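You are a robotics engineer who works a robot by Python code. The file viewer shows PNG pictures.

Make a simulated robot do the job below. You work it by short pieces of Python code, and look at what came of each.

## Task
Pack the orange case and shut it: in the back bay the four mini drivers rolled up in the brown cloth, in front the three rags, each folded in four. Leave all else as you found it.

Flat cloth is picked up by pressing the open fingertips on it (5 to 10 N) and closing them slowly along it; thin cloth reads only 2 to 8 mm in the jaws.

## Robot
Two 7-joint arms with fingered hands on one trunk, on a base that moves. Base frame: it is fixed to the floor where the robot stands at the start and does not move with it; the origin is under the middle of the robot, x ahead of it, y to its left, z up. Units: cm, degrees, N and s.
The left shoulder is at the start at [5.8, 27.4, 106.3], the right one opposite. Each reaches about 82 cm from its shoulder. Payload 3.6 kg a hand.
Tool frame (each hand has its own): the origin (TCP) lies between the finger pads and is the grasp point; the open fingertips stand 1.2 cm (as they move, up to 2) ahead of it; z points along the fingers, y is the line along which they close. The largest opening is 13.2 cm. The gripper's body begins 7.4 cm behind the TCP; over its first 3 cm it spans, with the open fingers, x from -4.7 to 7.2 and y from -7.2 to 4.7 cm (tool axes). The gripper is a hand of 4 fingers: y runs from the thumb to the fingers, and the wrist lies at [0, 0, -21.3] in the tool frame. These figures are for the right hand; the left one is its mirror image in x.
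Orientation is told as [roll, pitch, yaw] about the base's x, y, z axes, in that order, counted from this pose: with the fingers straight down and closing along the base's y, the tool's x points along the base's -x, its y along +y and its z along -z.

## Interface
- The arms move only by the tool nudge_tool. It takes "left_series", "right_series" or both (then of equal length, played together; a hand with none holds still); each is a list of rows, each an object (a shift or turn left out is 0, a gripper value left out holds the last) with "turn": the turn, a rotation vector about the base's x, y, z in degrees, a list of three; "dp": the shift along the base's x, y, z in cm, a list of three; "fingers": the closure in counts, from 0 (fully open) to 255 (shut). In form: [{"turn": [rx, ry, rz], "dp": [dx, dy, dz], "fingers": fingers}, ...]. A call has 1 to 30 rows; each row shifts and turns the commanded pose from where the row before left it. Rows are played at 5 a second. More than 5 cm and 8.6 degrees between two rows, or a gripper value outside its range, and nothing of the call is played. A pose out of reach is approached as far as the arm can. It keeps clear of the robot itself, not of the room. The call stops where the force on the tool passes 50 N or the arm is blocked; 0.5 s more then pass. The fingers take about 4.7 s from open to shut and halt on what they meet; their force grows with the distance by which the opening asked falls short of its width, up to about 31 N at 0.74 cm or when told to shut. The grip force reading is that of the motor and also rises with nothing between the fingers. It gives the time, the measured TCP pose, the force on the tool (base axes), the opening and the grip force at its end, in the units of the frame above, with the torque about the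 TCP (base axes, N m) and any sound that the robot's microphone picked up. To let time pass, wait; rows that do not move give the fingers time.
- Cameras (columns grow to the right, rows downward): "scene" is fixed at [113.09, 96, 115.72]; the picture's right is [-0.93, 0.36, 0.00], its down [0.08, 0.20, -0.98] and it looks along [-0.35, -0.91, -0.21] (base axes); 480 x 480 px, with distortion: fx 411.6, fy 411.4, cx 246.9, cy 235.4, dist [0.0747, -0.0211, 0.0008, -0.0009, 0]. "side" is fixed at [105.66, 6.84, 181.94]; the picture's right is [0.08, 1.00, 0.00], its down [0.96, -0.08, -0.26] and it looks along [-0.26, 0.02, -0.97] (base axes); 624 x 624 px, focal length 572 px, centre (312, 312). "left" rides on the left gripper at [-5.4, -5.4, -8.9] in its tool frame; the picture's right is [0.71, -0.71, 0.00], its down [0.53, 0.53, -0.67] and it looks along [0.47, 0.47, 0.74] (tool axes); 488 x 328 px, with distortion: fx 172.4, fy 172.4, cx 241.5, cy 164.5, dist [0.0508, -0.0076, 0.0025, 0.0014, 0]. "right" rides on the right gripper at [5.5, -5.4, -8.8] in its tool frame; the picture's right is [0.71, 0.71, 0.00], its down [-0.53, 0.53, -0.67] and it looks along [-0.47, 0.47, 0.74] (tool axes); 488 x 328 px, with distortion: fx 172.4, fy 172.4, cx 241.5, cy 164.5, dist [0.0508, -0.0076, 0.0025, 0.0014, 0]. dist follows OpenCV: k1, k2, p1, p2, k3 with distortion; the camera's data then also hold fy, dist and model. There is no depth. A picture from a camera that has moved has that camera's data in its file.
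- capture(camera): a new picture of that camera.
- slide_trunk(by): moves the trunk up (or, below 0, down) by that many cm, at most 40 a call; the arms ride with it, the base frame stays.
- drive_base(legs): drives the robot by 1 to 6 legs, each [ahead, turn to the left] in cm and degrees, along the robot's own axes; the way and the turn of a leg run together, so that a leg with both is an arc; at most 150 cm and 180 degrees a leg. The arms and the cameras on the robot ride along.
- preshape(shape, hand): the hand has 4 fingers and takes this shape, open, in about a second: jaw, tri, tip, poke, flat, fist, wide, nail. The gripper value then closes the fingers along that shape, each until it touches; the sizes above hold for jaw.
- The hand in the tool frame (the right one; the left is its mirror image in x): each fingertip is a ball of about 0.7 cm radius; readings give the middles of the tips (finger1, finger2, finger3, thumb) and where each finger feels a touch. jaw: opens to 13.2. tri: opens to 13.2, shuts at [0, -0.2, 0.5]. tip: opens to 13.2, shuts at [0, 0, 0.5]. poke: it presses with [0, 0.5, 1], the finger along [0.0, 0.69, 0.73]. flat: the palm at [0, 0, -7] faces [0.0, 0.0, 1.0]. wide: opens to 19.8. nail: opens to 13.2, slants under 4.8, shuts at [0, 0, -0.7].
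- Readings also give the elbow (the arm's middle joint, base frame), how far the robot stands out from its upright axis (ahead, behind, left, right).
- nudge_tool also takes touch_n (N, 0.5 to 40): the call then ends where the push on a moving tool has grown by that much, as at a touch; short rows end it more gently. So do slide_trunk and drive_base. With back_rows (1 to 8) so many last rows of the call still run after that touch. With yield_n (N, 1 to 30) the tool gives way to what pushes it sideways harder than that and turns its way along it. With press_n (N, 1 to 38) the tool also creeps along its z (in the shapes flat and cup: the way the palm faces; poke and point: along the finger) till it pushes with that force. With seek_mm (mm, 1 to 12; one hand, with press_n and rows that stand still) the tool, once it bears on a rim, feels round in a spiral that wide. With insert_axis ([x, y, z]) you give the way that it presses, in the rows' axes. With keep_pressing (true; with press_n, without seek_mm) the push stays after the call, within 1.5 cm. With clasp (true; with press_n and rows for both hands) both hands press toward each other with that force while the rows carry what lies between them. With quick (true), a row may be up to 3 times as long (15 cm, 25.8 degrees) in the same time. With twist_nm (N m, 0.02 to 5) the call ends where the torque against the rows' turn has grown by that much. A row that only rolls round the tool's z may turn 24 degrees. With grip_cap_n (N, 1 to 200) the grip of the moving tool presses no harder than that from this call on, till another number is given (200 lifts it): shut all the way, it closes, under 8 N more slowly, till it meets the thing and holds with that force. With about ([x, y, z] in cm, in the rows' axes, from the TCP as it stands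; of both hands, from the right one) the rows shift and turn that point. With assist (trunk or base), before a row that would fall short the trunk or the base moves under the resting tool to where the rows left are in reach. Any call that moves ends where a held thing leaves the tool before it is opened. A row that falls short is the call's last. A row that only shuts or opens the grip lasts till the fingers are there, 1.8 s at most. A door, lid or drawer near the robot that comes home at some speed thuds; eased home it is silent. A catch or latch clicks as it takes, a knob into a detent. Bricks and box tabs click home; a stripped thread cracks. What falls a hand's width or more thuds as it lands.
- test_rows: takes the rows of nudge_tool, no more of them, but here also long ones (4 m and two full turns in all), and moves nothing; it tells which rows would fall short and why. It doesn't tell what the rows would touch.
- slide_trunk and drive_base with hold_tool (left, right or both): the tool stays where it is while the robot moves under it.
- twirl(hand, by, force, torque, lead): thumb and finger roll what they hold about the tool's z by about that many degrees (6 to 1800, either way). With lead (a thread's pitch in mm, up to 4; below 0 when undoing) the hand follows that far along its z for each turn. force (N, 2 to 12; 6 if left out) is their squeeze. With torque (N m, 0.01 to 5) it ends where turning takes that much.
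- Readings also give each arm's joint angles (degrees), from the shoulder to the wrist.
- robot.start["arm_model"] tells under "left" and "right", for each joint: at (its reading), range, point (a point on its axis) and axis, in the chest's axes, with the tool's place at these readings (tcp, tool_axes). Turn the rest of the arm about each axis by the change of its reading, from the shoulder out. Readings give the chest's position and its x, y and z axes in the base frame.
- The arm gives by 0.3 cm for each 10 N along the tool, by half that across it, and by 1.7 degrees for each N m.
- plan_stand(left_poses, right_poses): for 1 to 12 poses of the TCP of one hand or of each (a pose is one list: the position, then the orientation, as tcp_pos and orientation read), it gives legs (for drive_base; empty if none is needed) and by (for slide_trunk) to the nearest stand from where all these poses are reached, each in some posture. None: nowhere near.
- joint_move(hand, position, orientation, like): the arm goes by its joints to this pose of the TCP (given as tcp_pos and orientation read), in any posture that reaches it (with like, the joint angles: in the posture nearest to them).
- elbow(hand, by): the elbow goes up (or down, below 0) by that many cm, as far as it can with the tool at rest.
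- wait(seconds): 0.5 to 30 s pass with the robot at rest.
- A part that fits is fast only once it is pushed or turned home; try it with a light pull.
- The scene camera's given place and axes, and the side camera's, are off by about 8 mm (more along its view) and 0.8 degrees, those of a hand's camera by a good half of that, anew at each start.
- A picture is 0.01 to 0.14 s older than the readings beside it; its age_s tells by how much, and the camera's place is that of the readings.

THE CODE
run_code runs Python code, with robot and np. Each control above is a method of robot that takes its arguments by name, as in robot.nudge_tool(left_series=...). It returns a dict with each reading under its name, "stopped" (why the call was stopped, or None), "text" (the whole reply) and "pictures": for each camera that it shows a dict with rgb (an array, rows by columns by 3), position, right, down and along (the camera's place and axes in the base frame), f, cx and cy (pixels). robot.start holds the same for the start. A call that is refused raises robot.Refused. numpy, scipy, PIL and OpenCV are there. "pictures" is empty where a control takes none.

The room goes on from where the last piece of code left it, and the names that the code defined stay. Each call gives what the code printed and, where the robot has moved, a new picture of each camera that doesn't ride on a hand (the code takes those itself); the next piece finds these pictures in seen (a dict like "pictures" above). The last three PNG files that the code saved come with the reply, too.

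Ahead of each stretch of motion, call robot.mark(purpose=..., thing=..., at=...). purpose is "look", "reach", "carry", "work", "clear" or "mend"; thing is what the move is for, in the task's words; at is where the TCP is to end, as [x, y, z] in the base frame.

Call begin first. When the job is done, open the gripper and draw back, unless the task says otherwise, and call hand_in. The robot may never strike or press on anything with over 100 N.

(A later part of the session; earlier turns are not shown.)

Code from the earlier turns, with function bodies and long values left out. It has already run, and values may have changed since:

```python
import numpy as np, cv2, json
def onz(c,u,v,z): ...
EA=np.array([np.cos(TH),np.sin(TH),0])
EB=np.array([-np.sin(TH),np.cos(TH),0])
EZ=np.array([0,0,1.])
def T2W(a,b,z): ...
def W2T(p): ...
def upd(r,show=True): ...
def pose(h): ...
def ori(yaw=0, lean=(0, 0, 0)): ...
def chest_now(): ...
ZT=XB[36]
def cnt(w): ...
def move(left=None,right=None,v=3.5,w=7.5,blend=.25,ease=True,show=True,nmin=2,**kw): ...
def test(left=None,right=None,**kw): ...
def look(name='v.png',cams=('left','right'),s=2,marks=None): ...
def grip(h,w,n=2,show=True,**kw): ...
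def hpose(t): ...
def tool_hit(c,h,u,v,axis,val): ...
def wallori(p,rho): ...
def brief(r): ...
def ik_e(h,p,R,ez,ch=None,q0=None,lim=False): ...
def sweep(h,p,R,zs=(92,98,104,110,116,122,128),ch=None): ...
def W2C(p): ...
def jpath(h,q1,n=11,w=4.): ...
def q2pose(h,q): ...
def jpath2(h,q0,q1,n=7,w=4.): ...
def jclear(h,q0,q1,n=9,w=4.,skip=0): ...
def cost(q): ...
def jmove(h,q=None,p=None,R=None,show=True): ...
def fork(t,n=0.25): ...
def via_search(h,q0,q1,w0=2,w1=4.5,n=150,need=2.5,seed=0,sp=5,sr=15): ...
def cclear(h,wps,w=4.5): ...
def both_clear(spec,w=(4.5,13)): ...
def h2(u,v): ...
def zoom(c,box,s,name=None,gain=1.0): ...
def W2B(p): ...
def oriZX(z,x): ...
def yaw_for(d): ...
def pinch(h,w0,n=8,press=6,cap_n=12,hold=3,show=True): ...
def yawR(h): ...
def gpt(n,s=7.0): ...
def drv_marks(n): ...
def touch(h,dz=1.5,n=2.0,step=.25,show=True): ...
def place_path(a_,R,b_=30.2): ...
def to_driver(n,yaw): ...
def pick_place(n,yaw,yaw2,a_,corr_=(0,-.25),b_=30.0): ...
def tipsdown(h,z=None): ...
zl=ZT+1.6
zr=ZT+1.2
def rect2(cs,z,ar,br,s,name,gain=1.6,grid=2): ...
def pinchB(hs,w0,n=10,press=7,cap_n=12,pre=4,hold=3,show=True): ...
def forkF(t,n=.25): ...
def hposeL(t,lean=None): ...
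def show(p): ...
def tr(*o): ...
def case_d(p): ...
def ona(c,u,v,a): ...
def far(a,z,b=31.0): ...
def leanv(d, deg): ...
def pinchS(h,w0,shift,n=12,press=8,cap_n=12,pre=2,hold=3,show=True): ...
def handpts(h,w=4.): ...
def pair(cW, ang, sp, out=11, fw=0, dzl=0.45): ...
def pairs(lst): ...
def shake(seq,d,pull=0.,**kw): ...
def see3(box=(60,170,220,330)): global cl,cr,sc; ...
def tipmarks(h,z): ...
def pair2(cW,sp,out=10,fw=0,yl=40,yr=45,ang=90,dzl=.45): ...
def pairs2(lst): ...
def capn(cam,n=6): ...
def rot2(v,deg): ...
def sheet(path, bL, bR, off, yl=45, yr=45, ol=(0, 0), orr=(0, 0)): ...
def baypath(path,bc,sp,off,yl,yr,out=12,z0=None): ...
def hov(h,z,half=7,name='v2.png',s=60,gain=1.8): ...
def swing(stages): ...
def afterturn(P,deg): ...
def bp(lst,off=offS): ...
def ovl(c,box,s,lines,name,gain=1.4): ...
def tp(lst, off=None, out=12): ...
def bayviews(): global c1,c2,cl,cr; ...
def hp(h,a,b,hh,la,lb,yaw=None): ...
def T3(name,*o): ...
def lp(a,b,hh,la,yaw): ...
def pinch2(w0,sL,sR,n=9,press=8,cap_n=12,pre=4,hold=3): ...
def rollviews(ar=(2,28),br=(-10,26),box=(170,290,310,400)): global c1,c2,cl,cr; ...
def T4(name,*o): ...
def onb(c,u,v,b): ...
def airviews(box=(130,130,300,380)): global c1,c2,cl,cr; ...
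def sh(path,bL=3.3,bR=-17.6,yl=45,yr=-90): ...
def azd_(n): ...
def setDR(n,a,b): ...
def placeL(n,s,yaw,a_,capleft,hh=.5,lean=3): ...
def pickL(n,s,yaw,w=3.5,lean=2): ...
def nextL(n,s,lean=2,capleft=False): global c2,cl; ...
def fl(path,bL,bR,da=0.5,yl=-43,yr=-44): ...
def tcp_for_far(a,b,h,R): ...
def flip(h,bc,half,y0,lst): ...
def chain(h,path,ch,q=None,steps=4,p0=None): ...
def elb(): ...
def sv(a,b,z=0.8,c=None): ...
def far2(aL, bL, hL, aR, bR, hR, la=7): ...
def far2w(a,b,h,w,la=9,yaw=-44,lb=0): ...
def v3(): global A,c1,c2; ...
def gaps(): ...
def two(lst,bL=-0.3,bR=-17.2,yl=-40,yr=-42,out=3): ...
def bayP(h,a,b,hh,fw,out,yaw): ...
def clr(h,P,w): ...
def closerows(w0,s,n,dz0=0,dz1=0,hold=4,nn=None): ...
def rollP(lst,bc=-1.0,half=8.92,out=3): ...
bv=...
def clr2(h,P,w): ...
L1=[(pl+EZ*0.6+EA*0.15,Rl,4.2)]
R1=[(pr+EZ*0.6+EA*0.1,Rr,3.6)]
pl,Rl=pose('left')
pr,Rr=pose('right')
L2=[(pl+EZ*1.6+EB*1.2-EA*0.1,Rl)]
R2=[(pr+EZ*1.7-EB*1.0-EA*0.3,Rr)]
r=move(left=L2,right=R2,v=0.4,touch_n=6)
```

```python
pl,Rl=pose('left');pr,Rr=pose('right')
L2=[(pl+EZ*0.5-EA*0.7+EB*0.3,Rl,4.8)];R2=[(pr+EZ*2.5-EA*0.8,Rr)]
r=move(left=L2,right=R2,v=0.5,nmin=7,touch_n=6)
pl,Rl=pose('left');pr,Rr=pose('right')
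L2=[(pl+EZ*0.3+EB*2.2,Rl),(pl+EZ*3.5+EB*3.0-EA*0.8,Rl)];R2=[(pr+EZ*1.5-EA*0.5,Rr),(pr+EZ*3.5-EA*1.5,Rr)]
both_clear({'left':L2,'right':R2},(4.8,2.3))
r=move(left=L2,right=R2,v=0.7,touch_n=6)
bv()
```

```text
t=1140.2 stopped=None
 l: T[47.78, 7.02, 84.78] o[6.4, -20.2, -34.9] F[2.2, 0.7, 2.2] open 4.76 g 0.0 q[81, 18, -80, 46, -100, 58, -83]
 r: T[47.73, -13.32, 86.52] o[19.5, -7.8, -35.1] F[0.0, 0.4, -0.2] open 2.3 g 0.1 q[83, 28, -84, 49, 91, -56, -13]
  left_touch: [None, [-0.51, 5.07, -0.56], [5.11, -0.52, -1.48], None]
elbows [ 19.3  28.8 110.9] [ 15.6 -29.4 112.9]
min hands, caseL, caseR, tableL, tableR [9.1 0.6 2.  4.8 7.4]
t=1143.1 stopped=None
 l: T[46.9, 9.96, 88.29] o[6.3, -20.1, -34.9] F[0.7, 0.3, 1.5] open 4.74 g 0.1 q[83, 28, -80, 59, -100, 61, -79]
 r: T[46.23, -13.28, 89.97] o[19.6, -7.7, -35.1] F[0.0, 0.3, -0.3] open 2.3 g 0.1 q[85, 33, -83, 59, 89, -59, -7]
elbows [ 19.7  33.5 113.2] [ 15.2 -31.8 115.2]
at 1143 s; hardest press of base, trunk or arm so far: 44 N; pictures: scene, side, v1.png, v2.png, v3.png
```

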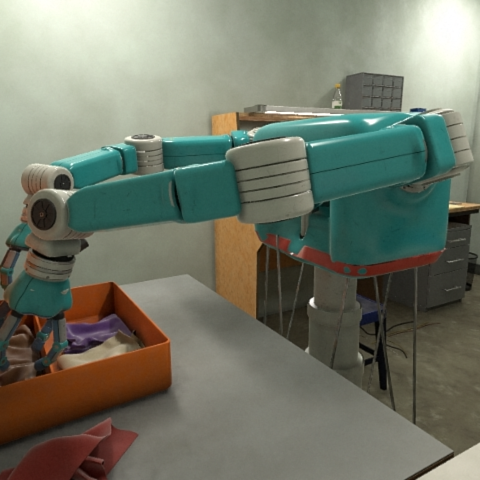

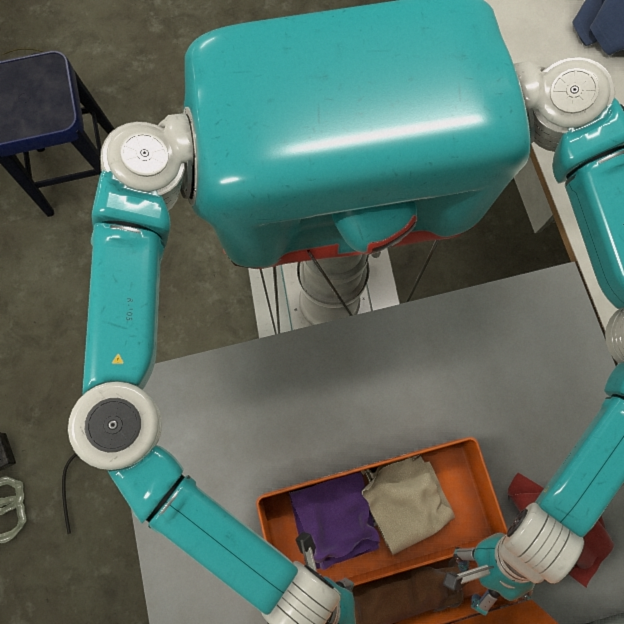

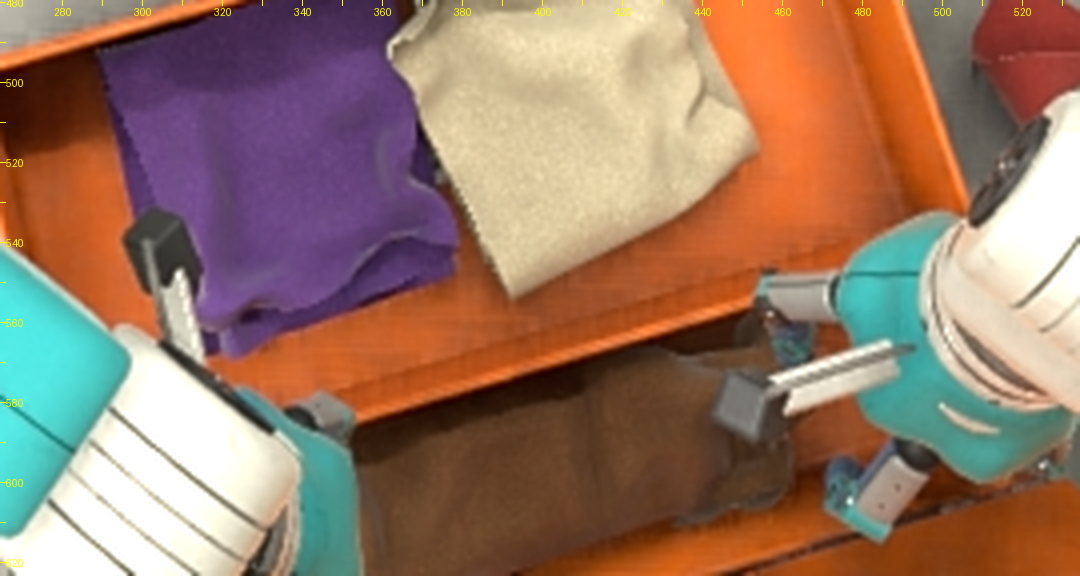

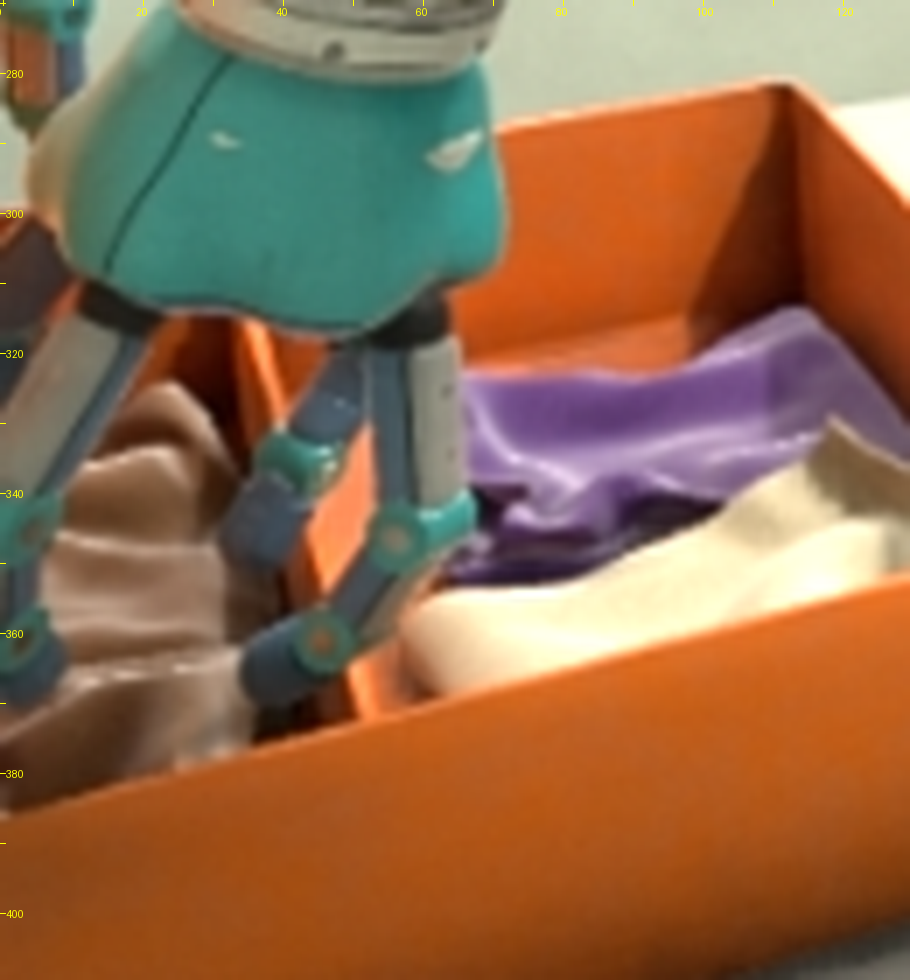

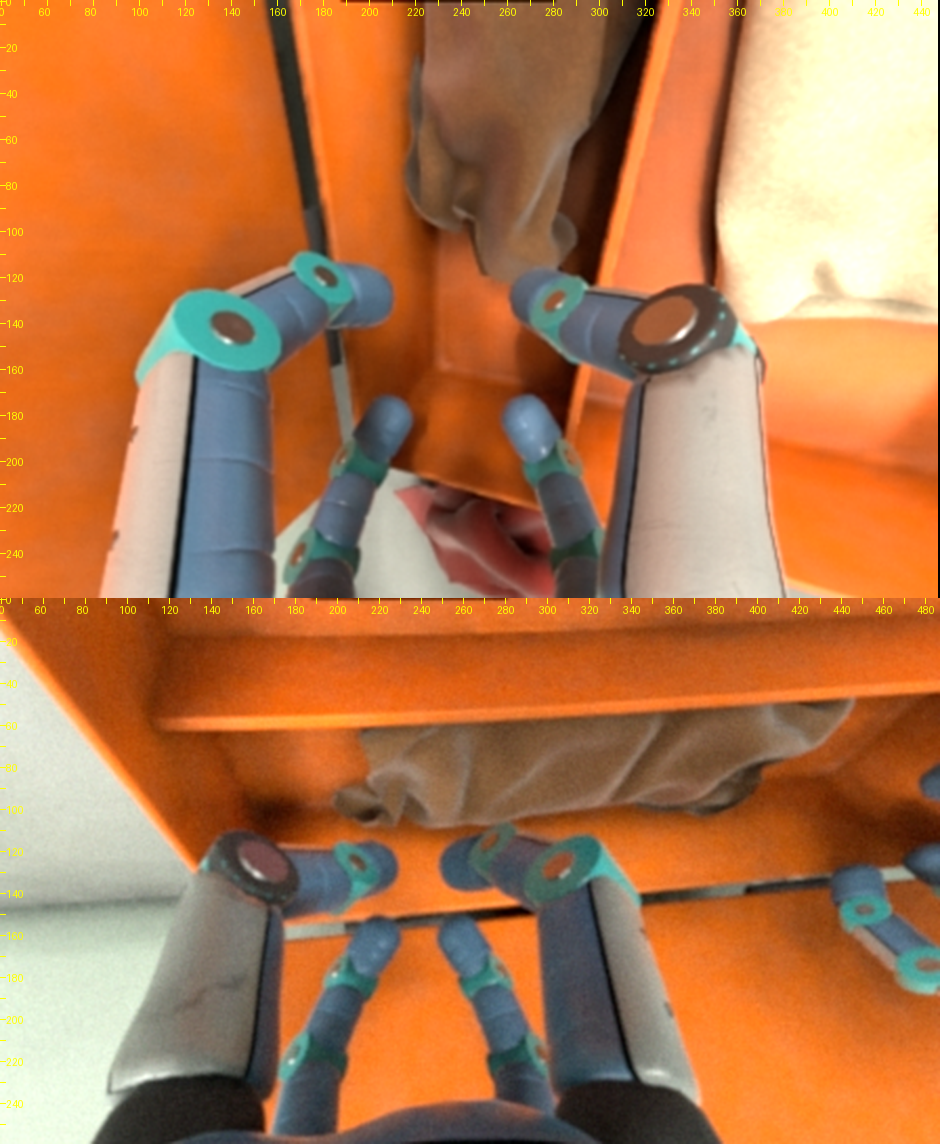

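```python
import linecache,re
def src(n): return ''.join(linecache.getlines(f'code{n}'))
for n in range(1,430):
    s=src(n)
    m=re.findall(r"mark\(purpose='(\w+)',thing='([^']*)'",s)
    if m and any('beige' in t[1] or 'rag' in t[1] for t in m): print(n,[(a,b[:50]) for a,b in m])
```

```text
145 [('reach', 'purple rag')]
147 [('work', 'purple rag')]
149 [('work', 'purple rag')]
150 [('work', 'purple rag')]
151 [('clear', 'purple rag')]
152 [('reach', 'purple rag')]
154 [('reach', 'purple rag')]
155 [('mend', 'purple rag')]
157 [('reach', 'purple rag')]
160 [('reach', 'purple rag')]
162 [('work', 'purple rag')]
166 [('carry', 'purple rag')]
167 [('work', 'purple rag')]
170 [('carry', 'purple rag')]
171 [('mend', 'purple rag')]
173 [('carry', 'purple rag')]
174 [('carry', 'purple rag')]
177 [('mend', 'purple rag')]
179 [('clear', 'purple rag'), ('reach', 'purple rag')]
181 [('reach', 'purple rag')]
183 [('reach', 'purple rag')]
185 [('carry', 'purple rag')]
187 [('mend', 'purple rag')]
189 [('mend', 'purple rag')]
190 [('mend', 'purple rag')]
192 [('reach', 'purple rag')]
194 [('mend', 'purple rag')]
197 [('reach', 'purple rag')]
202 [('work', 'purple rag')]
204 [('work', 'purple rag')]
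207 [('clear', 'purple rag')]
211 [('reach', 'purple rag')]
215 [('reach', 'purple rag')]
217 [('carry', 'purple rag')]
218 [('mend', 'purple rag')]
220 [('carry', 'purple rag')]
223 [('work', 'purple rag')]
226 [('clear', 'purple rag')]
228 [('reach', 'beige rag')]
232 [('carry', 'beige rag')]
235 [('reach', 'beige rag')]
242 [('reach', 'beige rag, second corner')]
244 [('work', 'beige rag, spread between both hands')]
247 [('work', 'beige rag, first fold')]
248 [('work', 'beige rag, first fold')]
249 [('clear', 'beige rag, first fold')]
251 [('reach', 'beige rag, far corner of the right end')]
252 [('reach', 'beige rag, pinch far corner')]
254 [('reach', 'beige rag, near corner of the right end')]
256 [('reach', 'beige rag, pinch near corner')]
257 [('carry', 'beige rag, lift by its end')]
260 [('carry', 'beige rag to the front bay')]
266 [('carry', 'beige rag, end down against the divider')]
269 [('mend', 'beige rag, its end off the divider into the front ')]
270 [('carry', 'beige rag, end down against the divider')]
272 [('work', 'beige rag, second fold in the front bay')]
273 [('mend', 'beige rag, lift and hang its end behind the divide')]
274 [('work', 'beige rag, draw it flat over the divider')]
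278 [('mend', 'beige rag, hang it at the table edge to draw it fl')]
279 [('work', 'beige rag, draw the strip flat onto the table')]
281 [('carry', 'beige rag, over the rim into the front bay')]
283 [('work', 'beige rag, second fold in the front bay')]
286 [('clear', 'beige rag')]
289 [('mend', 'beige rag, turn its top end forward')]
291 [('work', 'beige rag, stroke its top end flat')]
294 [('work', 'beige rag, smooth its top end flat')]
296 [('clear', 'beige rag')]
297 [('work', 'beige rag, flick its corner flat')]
at 1143 s; hardest press of base, trunk or arm so far: 44 N; pictures: none, as the robot has not moved
```

```python
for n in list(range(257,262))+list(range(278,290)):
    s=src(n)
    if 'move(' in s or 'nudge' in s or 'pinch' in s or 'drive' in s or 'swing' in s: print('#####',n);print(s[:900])
c1=capn('scene',6);c2=capn('side',6);cl=capn('left',3)
zoom(c1,(0,400,160,480),7,'v1.png',1.8);zoom(c2,(490,455,624,600),7,'v2.png',1.8)
```

```text
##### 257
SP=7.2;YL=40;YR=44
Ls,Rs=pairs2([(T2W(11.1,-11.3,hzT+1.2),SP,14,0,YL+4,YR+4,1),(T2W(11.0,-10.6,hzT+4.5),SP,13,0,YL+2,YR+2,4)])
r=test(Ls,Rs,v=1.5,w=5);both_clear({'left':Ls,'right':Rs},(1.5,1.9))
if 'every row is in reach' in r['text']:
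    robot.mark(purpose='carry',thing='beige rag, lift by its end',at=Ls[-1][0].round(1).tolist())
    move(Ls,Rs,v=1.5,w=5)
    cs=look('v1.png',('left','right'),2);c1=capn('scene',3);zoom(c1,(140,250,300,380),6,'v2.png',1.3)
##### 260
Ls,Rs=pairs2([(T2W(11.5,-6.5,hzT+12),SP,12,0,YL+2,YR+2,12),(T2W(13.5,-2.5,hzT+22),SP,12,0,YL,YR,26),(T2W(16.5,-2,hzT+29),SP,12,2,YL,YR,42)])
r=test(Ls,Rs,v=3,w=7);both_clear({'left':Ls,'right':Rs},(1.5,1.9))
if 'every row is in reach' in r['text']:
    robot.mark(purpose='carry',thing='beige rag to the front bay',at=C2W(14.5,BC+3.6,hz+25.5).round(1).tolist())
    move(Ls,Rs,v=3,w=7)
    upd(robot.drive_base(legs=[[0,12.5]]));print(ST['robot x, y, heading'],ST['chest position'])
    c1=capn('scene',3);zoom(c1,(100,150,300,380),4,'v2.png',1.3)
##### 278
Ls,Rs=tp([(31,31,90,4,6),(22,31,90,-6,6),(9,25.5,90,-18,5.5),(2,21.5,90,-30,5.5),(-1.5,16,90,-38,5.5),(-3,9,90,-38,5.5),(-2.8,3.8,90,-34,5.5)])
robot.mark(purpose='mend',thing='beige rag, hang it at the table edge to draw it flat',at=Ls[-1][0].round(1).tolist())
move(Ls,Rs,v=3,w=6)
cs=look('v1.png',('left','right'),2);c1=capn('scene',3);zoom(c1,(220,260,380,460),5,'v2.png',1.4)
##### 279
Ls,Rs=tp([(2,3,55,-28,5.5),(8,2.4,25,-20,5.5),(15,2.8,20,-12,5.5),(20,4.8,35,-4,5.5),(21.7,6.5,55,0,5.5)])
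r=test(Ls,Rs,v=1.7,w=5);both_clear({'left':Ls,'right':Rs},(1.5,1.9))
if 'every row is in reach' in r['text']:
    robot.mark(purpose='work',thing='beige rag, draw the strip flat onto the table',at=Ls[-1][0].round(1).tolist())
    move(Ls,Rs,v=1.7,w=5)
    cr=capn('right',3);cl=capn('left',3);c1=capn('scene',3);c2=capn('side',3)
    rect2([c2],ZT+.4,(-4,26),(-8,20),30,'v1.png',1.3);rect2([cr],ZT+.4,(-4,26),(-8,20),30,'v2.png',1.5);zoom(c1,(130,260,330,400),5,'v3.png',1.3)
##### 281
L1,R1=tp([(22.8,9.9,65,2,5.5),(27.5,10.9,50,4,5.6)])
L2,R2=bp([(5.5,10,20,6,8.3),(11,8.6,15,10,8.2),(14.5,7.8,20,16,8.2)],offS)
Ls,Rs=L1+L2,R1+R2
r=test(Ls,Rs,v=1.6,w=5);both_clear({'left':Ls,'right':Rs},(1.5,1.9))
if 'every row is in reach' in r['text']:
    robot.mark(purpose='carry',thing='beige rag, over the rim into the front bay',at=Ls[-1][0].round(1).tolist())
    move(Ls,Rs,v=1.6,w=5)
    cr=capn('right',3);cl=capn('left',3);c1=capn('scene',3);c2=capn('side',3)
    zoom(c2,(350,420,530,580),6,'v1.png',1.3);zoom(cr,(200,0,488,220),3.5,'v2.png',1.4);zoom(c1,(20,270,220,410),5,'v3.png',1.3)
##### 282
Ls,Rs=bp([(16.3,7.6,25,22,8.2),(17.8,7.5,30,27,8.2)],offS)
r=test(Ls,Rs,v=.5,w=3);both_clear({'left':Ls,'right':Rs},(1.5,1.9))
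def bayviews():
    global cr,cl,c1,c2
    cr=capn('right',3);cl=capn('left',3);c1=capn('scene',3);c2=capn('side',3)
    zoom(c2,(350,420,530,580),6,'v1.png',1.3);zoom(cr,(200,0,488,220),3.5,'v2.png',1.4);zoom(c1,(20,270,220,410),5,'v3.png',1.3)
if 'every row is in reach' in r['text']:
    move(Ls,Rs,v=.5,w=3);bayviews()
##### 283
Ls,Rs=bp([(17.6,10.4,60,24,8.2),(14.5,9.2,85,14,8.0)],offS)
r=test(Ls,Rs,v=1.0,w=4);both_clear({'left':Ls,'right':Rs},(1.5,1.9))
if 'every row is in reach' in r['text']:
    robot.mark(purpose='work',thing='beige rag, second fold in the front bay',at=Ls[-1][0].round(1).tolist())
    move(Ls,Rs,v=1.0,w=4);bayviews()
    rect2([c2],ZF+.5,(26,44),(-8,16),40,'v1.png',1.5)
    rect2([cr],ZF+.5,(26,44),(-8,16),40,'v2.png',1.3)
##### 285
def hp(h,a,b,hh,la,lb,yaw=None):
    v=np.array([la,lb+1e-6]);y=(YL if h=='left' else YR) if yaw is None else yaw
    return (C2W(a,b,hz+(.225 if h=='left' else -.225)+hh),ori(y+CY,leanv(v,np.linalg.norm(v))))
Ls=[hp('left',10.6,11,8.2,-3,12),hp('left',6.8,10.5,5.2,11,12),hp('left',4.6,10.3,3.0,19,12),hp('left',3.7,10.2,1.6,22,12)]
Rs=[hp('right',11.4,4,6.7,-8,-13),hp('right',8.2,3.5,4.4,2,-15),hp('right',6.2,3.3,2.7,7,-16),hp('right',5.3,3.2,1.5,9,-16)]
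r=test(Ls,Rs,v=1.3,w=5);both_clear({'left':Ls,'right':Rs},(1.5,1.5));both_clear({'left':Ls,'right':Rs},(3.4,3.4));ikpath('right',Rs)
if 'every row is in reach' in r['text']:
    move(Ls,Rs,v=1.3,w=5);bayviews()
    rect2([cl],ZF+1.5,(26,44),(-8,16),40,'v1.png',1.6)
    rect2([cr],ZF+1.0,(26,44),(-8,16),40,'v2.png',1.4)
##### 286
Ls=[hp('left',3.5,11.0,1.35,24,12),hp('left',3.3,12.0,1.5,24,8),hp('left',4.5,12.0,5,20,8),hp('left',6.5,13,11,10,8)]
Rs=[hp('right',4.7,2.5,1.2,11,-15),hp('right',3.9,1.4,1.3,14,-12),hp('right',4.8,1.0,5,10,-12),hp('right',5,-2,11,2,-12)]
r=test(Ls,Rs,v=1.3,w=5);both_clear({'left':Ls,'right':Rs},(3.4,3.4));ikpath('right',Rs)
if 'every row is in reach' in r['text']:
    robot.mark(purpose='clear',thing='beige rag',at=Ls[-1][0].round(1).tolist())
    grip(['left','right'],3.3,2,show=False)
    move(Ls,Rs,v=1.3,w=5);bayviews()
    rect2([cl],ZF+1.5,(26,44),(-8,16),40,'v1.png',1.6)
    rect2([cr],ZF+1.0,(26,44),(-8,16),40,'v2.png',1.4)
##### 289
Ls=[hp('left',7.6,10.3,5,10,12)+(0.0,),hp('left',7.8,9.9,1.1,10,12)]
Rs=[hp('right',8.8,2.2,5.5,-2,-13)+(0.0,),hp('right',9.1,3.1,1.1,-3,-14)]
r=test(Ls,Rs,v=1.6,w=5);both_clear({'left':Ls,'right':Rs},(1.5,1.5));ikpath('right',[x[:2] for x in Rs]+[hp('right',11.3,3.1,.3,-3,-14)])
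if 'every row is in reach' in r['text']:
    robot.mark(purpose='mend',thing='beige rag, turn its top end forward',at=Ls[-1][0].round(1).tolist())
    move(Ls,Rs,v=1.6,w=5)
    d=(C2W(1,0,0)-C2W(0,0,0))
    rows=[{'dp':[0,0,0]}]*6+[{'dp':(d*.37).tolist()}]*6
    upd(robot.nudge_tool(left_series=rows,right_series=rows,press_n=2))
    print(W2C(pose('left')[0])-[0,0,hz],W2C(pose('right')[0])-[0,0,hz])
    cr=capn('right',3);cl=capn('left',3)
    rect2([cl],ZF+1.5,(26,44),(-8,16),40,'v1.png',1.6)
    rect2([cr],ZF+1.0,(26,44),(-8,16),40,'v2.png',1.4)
at 1143 s; hardest press of base, trunk or arm so far: 44 N; pictures: v1.png, v2.png
```

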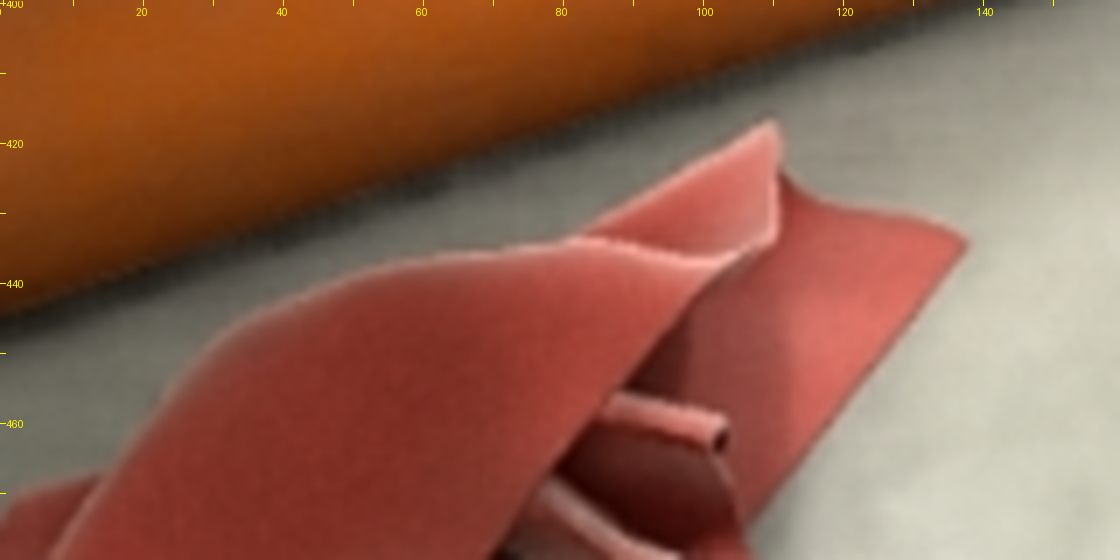

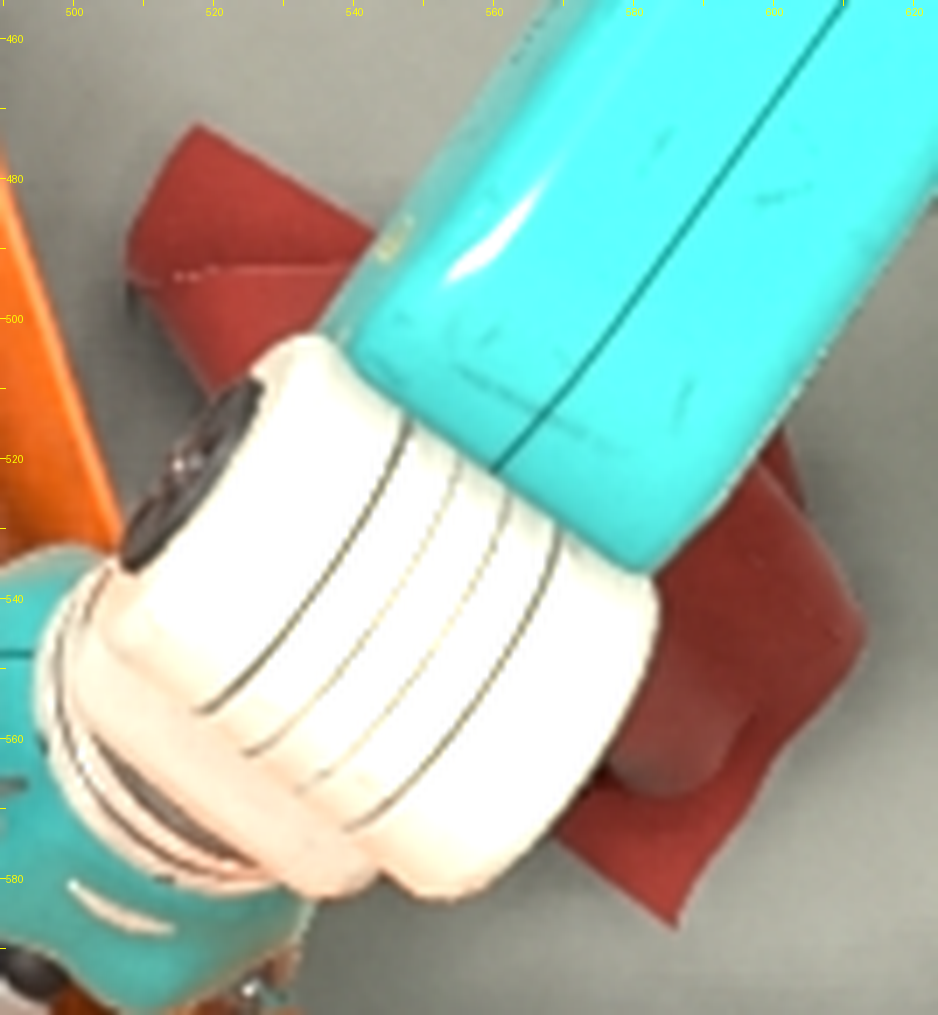

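```python
C=T4('red corner',(c2,517.5,472),(c1,137.7,434.2))
e1=W2T(onz(c2,511,483,ZT+.3));e2=W2T(onz(c2,542,487.5,ZT+.3));c0=W2T(onz(c2,517.5,472,ZT+.3))
a1=np.degrees(np.arctan2(*(e1-c0)[1::-1]));a2=np.degrees(np.arctan2(*(e2-c0)[1::-1]));print(c0,a1,a2,(a1+a2)/2)
az=(a1+a2)/2;u=np.array([np.cos(np.radians(az)),np.sin(np.radians(az))]);cc=c0[:2]+u*1.9
pl,Rl=pose('left');pr,Rr=pose('right')
Lp=[(T2W(42,14,zl+13.5),ori(-25,leanv((-1,.5),14)),2.6),(T2W(36.5,22.5,zl+10),ori(5,leanv((-1,.5),4))),(T2W(cc[0],cc[1],zl+3),ori(az))]
Rp=[(T2W(38,-15,zr+15),ori(-44,leanv((-1,-.5),15))),(T2W(27,-17,zr+18),ori(-44,leanv((-.3,-1),18))),(T2W(19,-18,zr+18),ori(-44,leanv((0,-1),25)),3.4)]
test(Lp,Rp);both_clear({'left':Lp,'right':Rp},(4.8,3))
for q,e1_,e2_,el in chain('left',Lp,chest_now(),p0=pose('left')):print(q.round(0),round(e1_,1))
```

```text
red corner [34.3 23.3 -0. ] [0.03, 0.03]
[34.34997734 23.14333846 78.16186156] -49.020996977534246 43.4375407803732 -2.791728098580524
12 rows: every row is in reach
left fingertips at the last pose, as now bent (base frame): [[114.2, 43.4, 81.8], [110.8, 46.1, 81.9], [108.0, 42.7, 81.8], [111.5, 40.1, 81.9]]
right fingertips at the last pose, as now bent (base frame): [[99.0, 0.9, 97.2], [101.6, 1.4, 97.2], [102.0, -1.0, 96.1], [99.5, -1.4, 96.1]]
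min hands, caseL, caseR, tableL, tableR [11.8  2.1  4.9  3.4 10.6]
[ 85.  39. -78.  75. -95.  72. -57.] 0.0
[ 80.  50. -79.  87. -92.  77. -28.] 0.0
[ 75.  45. -82.  79. -93.  74. -40.] 0.0
at 1143 s; hardest press of base, trunk or arm so far: 44 N; pictures: scene, side
```

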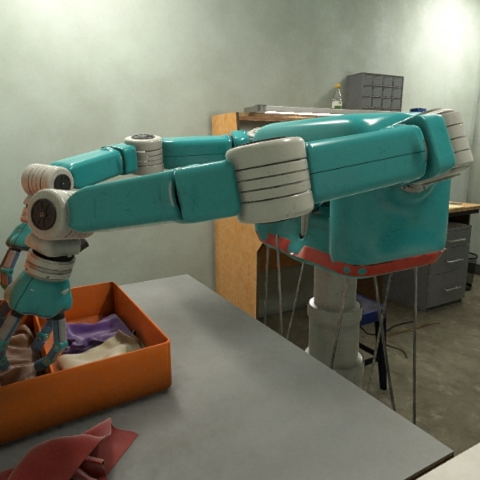

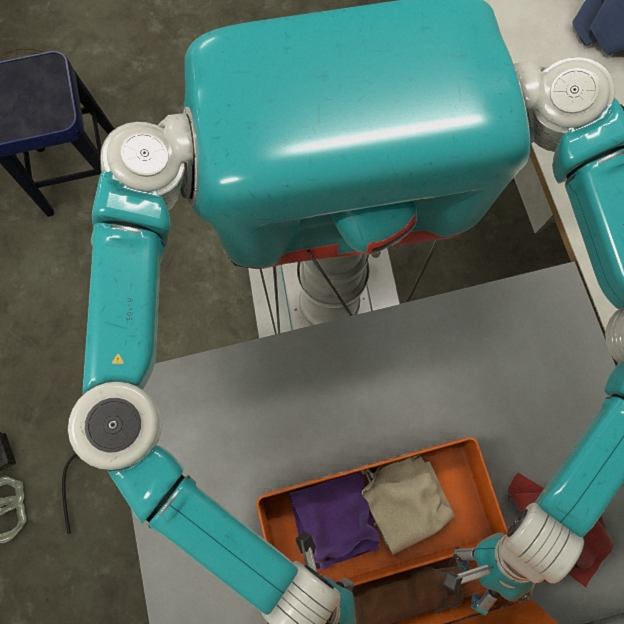

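```python
Lp=[(T2W(42,14,zl+14),ori(-20,leanv((-1,.5),14)),2.6),(T2W(37,22.5,zl+11),ori(50,leanv((-1,.5),4))),(T2W(cc[0],cc[1],zl+3),ori(az+90))]
t=test(Lp,Rp);both_clear({'left':Lp,'right':Rp},(4.8,3))
if 'every row is in reach' in t['text']:
    robot.mark(purpose='reach',thing='red rag, first corner',at=T2W(cc[0],cc[1],zl).tolist())
    r=move(Lp,Rp,v=2.6,w=7.5)
    cl=hov('left',ZT+.15,6,'v1.png',70,1.6)
    c2=capn('side',5);zoom(c2,(265,440,535,624),4,'v2.png',1.6)
```

```text
20 rows: every row is in reach
left fingertips at the last pose, as now bent (base frame): [[110.8, 46.1, 81.8], [108.1, 42.7, 81.9], [111.5, 40.0, 81.8], [114.1, 43.4, 81.9]]
right fingertips at the last pose, as now bent (base frame): [[99.0, 0.9, 97.2], [101.6, 1.3, 97.2], [101.9, -1.0, 96.1], [99.4, -1.5, 96.1]]
min hands, caseL, caseR, tableL, tableR [11.8  2.1  4.8  3.4 10.5]
t=1147.7 stopped=None
 l: T[36.15, 23.12, 82.44] o[-0.1, -0.2, 96.4] F[0.4, 0.4, 1.8] open 2.6 g 0.0 q[73, 45, -79, 80, -96, 76, 51]
 r: T[18.95, -18.11, 97.12] o[18.5, 16.9, -32.4] F[-0.2, 0.4, 0.0] open 3.38 g 0.0 q[82, 77, -78, 123, 110, -59, 8]
elbows [ 17.1  43.8 111.3] [  1.5 -49.7 121.3]
at 1148 s; hardest press of base, trunk or arm so far: 44 N; pictures: scene, side, v1.png, v2.png
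```

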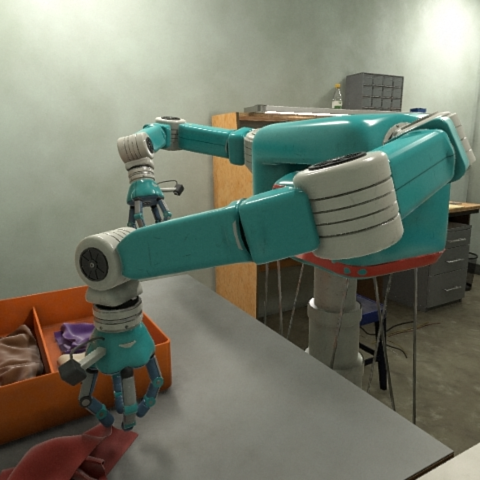

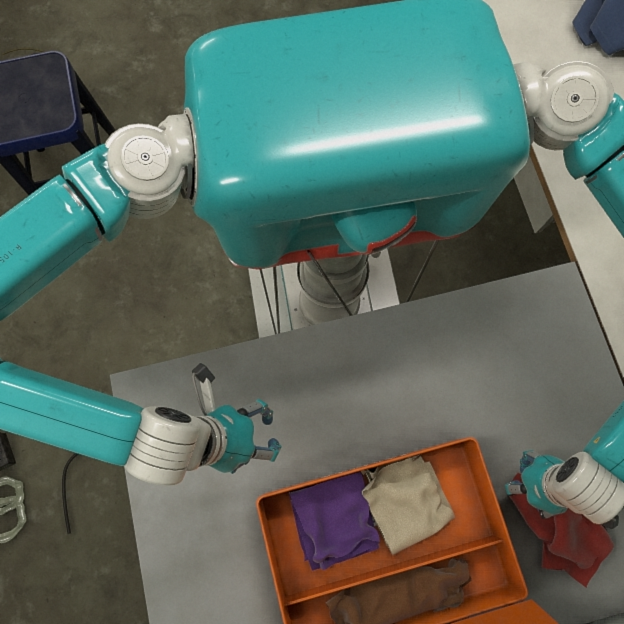

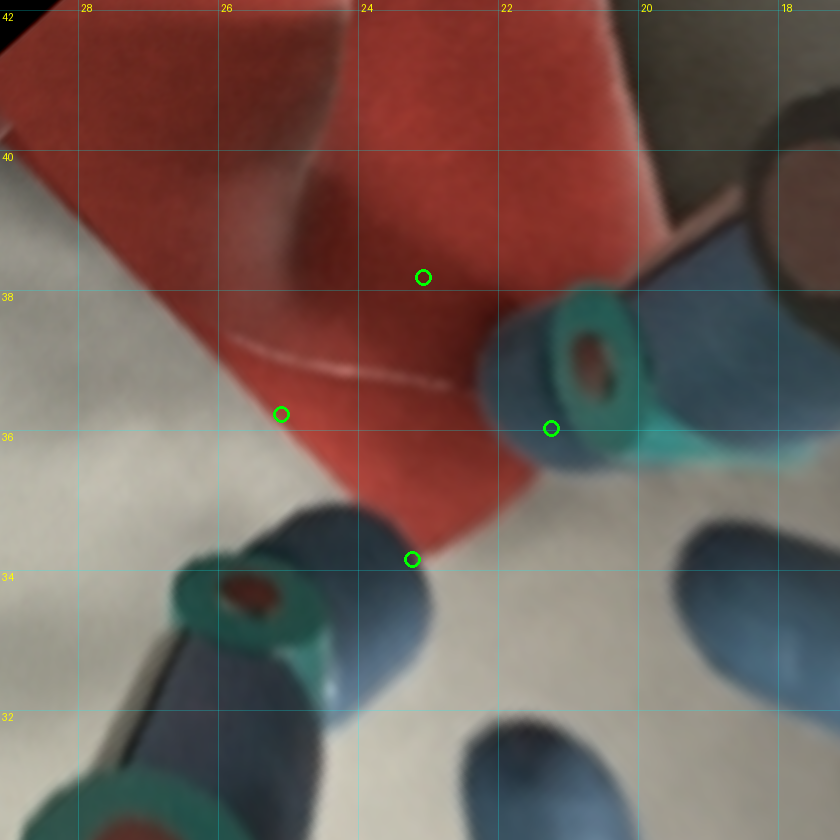

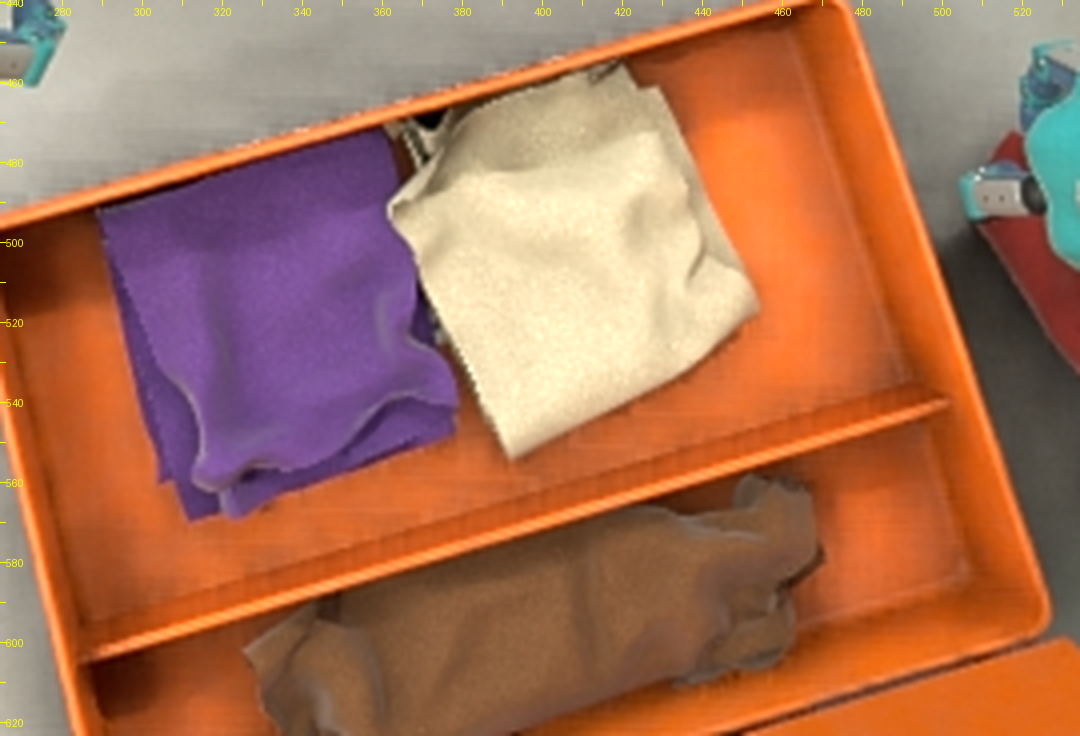

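```python
Rk=ori(az+90)
r=move(left=[(T2W(34.9,23.15,zl+2.0),Rk,2.3),(T2W(34.7,23.15,zl+0.5),Rk),(T2W(35.95,23.1,zl+0.4),Rk)],v=0.8,blend=0.15,show=False)
cl=hov('left',ZT+.15,6,'v1.png',70,1.6)
r=touch('left',1.2,2.0,show=False);print(W2T(pose('left')[0]).round(2),r['stopped'])
pinchS('left',2.3,(0.2,0.0),n=9);gaps()
cl=capn('left',3);zoom(cl,(150,60,340,230),5,'v2.png',1.6);c1=capn('scene',4);zoom(c1,(60,380,180,480),8,'v3.png',1.7)
```

```text
[36.02 23.12 79.74] stopped in row 3 (left hand): the force on the tool changed by as much as was asked; the commanded pose now lies on the row's line, as far along as the tool got
t=1154.3 stopped=None
 l: T[36.19, 23.03, 79.34] o[0.0, 0.3, 96.3] F[-0.8, 1.3, 9.0] open 1.33 g 11.5 q[71, 43, -80, 76, -97, 73, 49]
 r: T[18.9, -18.11, 97.14] o[18.5, 16.9, -32.4] F[-0.3, 0.3, 0.1] open 3.38 g 0.0 q[82, 77, -78, 123, 110, -59, 8]
  left_mean force: [-0.56, 1.23, 8.42]
  right_mean force: [-0.31, 0.32, 0.02]
elbows [ 17.   43.1 109.4] [  1.5 -49.8 121.3]
left opposite tips 1.18 1.35 open 1.33
right opposite tips 4.7 4.74 open 3.38
at 1154 s; hardest press of base, trunk or arm so far: 44 N; pictures: scene, side, v1.png, v2.png, v3.png
```

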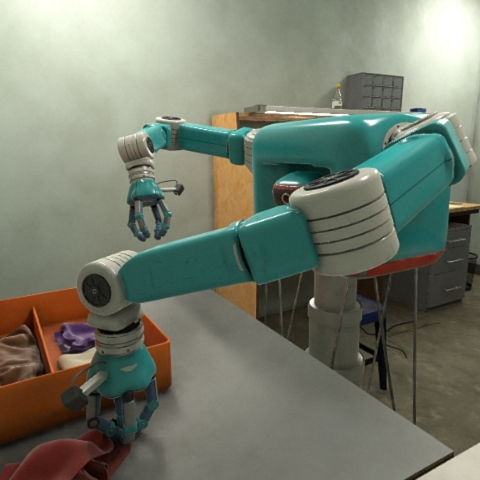

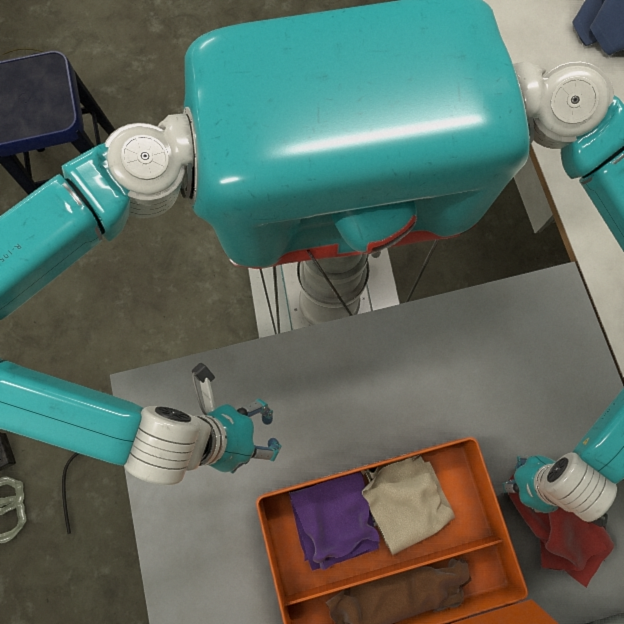

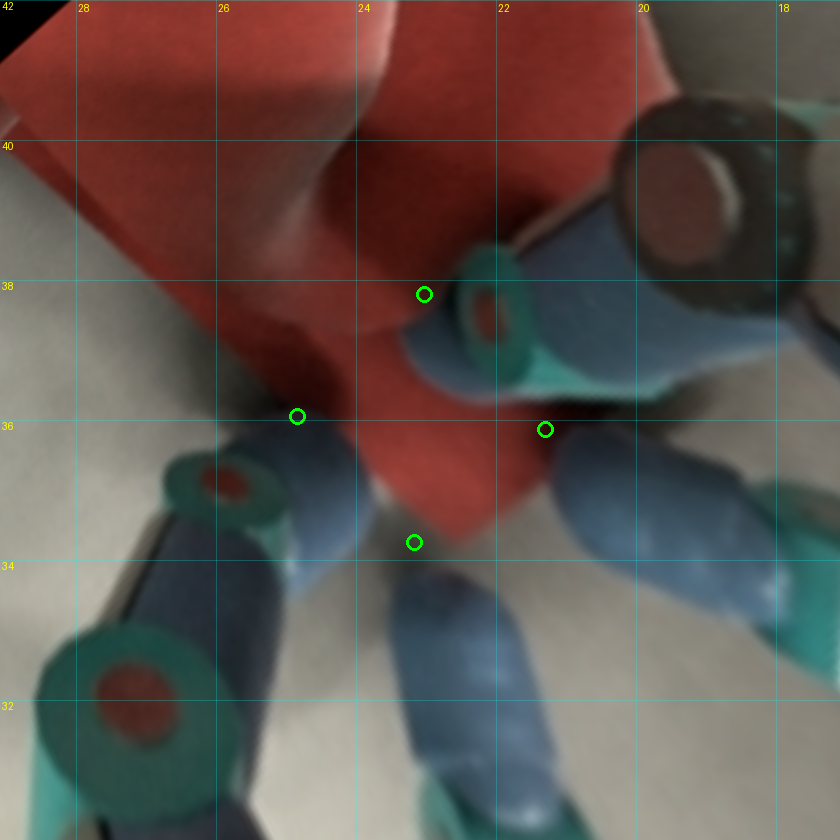

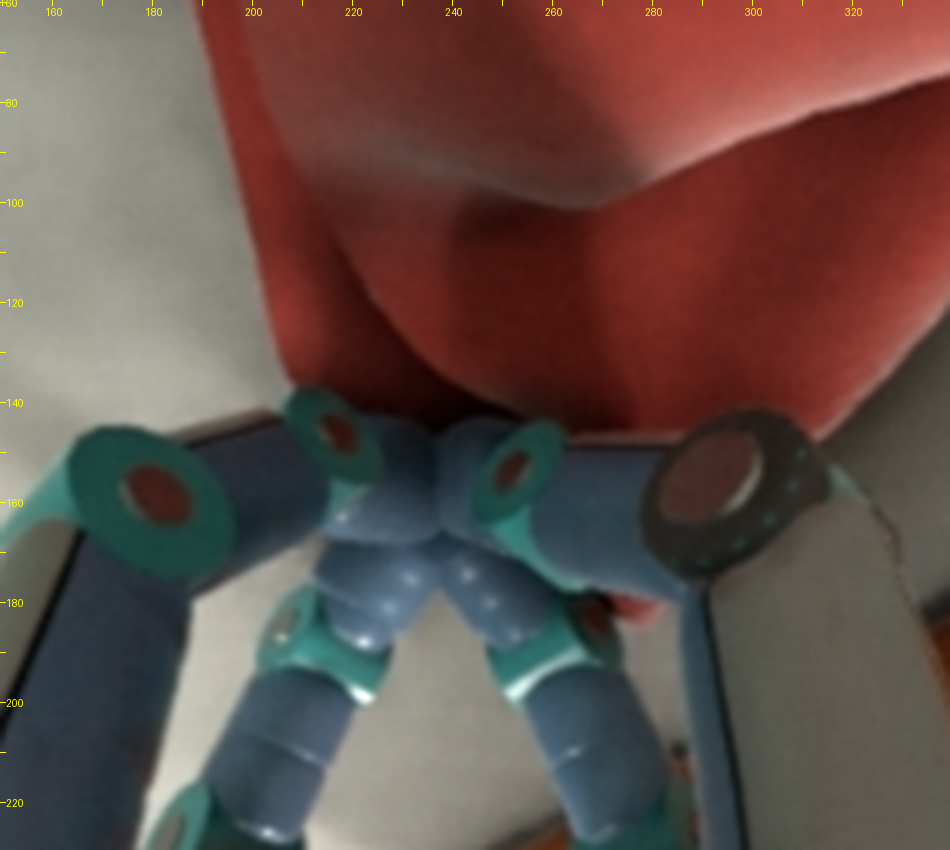

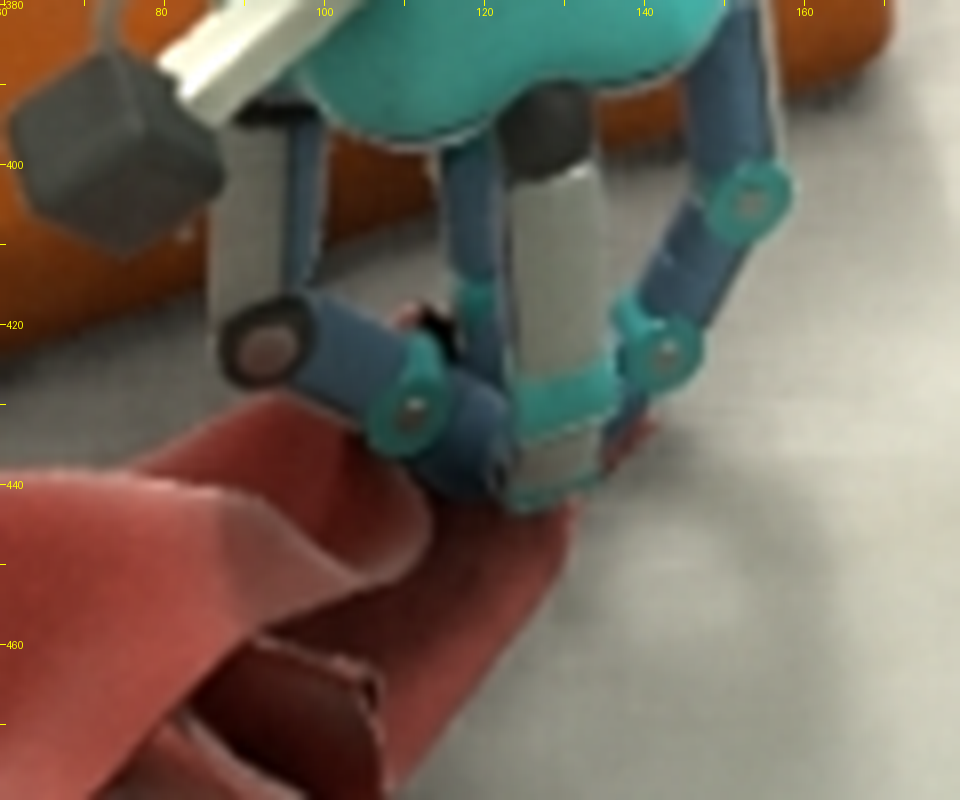

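```python
pl,Rl=pose('left')
robot.mark(purpose='carry',thing='red rag, lift by its corner',at=(pl+EZ*2.2).tolist())
r=move(left=[(pl+EZ*2.2-EA*0.3,Rl)],v=0.8);gaps()
cl=hov('left',ZT+.15,6,'v1.png',70,1.6);c1=capn('scene',4);zoom(c1,(60,380,180,480),8,'v3.png',1.7)
```

```text
t=1155.3 stopped=stopped in row 4 (left hand): the held thing left the tool; the commanded pose is now the measured one
 l: T[35.93, 23.07, 80.77] o[0.1, 0.3, 96.2] F[0.3, 0.6, 1.7] open 0.69 g 0.0 q[72, 44, -79, 79, -96, 74, 50]
 r: T[18.96, -18.1, 97.13] o[18.5, 16.9, -32.4] F[-0.3, 0.4, 0.1] open 3.38 g 0.1 q[82, 77, -78, 123, 110, -59, 8]
  stopped in row 4 (left hand): the held thing left the tool; the commanded pose is now the measured one
elbows [ 17.   43.5 110.3] [  1.5 -49.8 121.3]
left opposite tips 1.76 1.91 open 0.69
right opposite tips 4.7 4.74 open 3.38
at 1155 s; hardest press of base, trunk or arm so far: 44 N; pictures: scene, side, v1.png, v3.png
```

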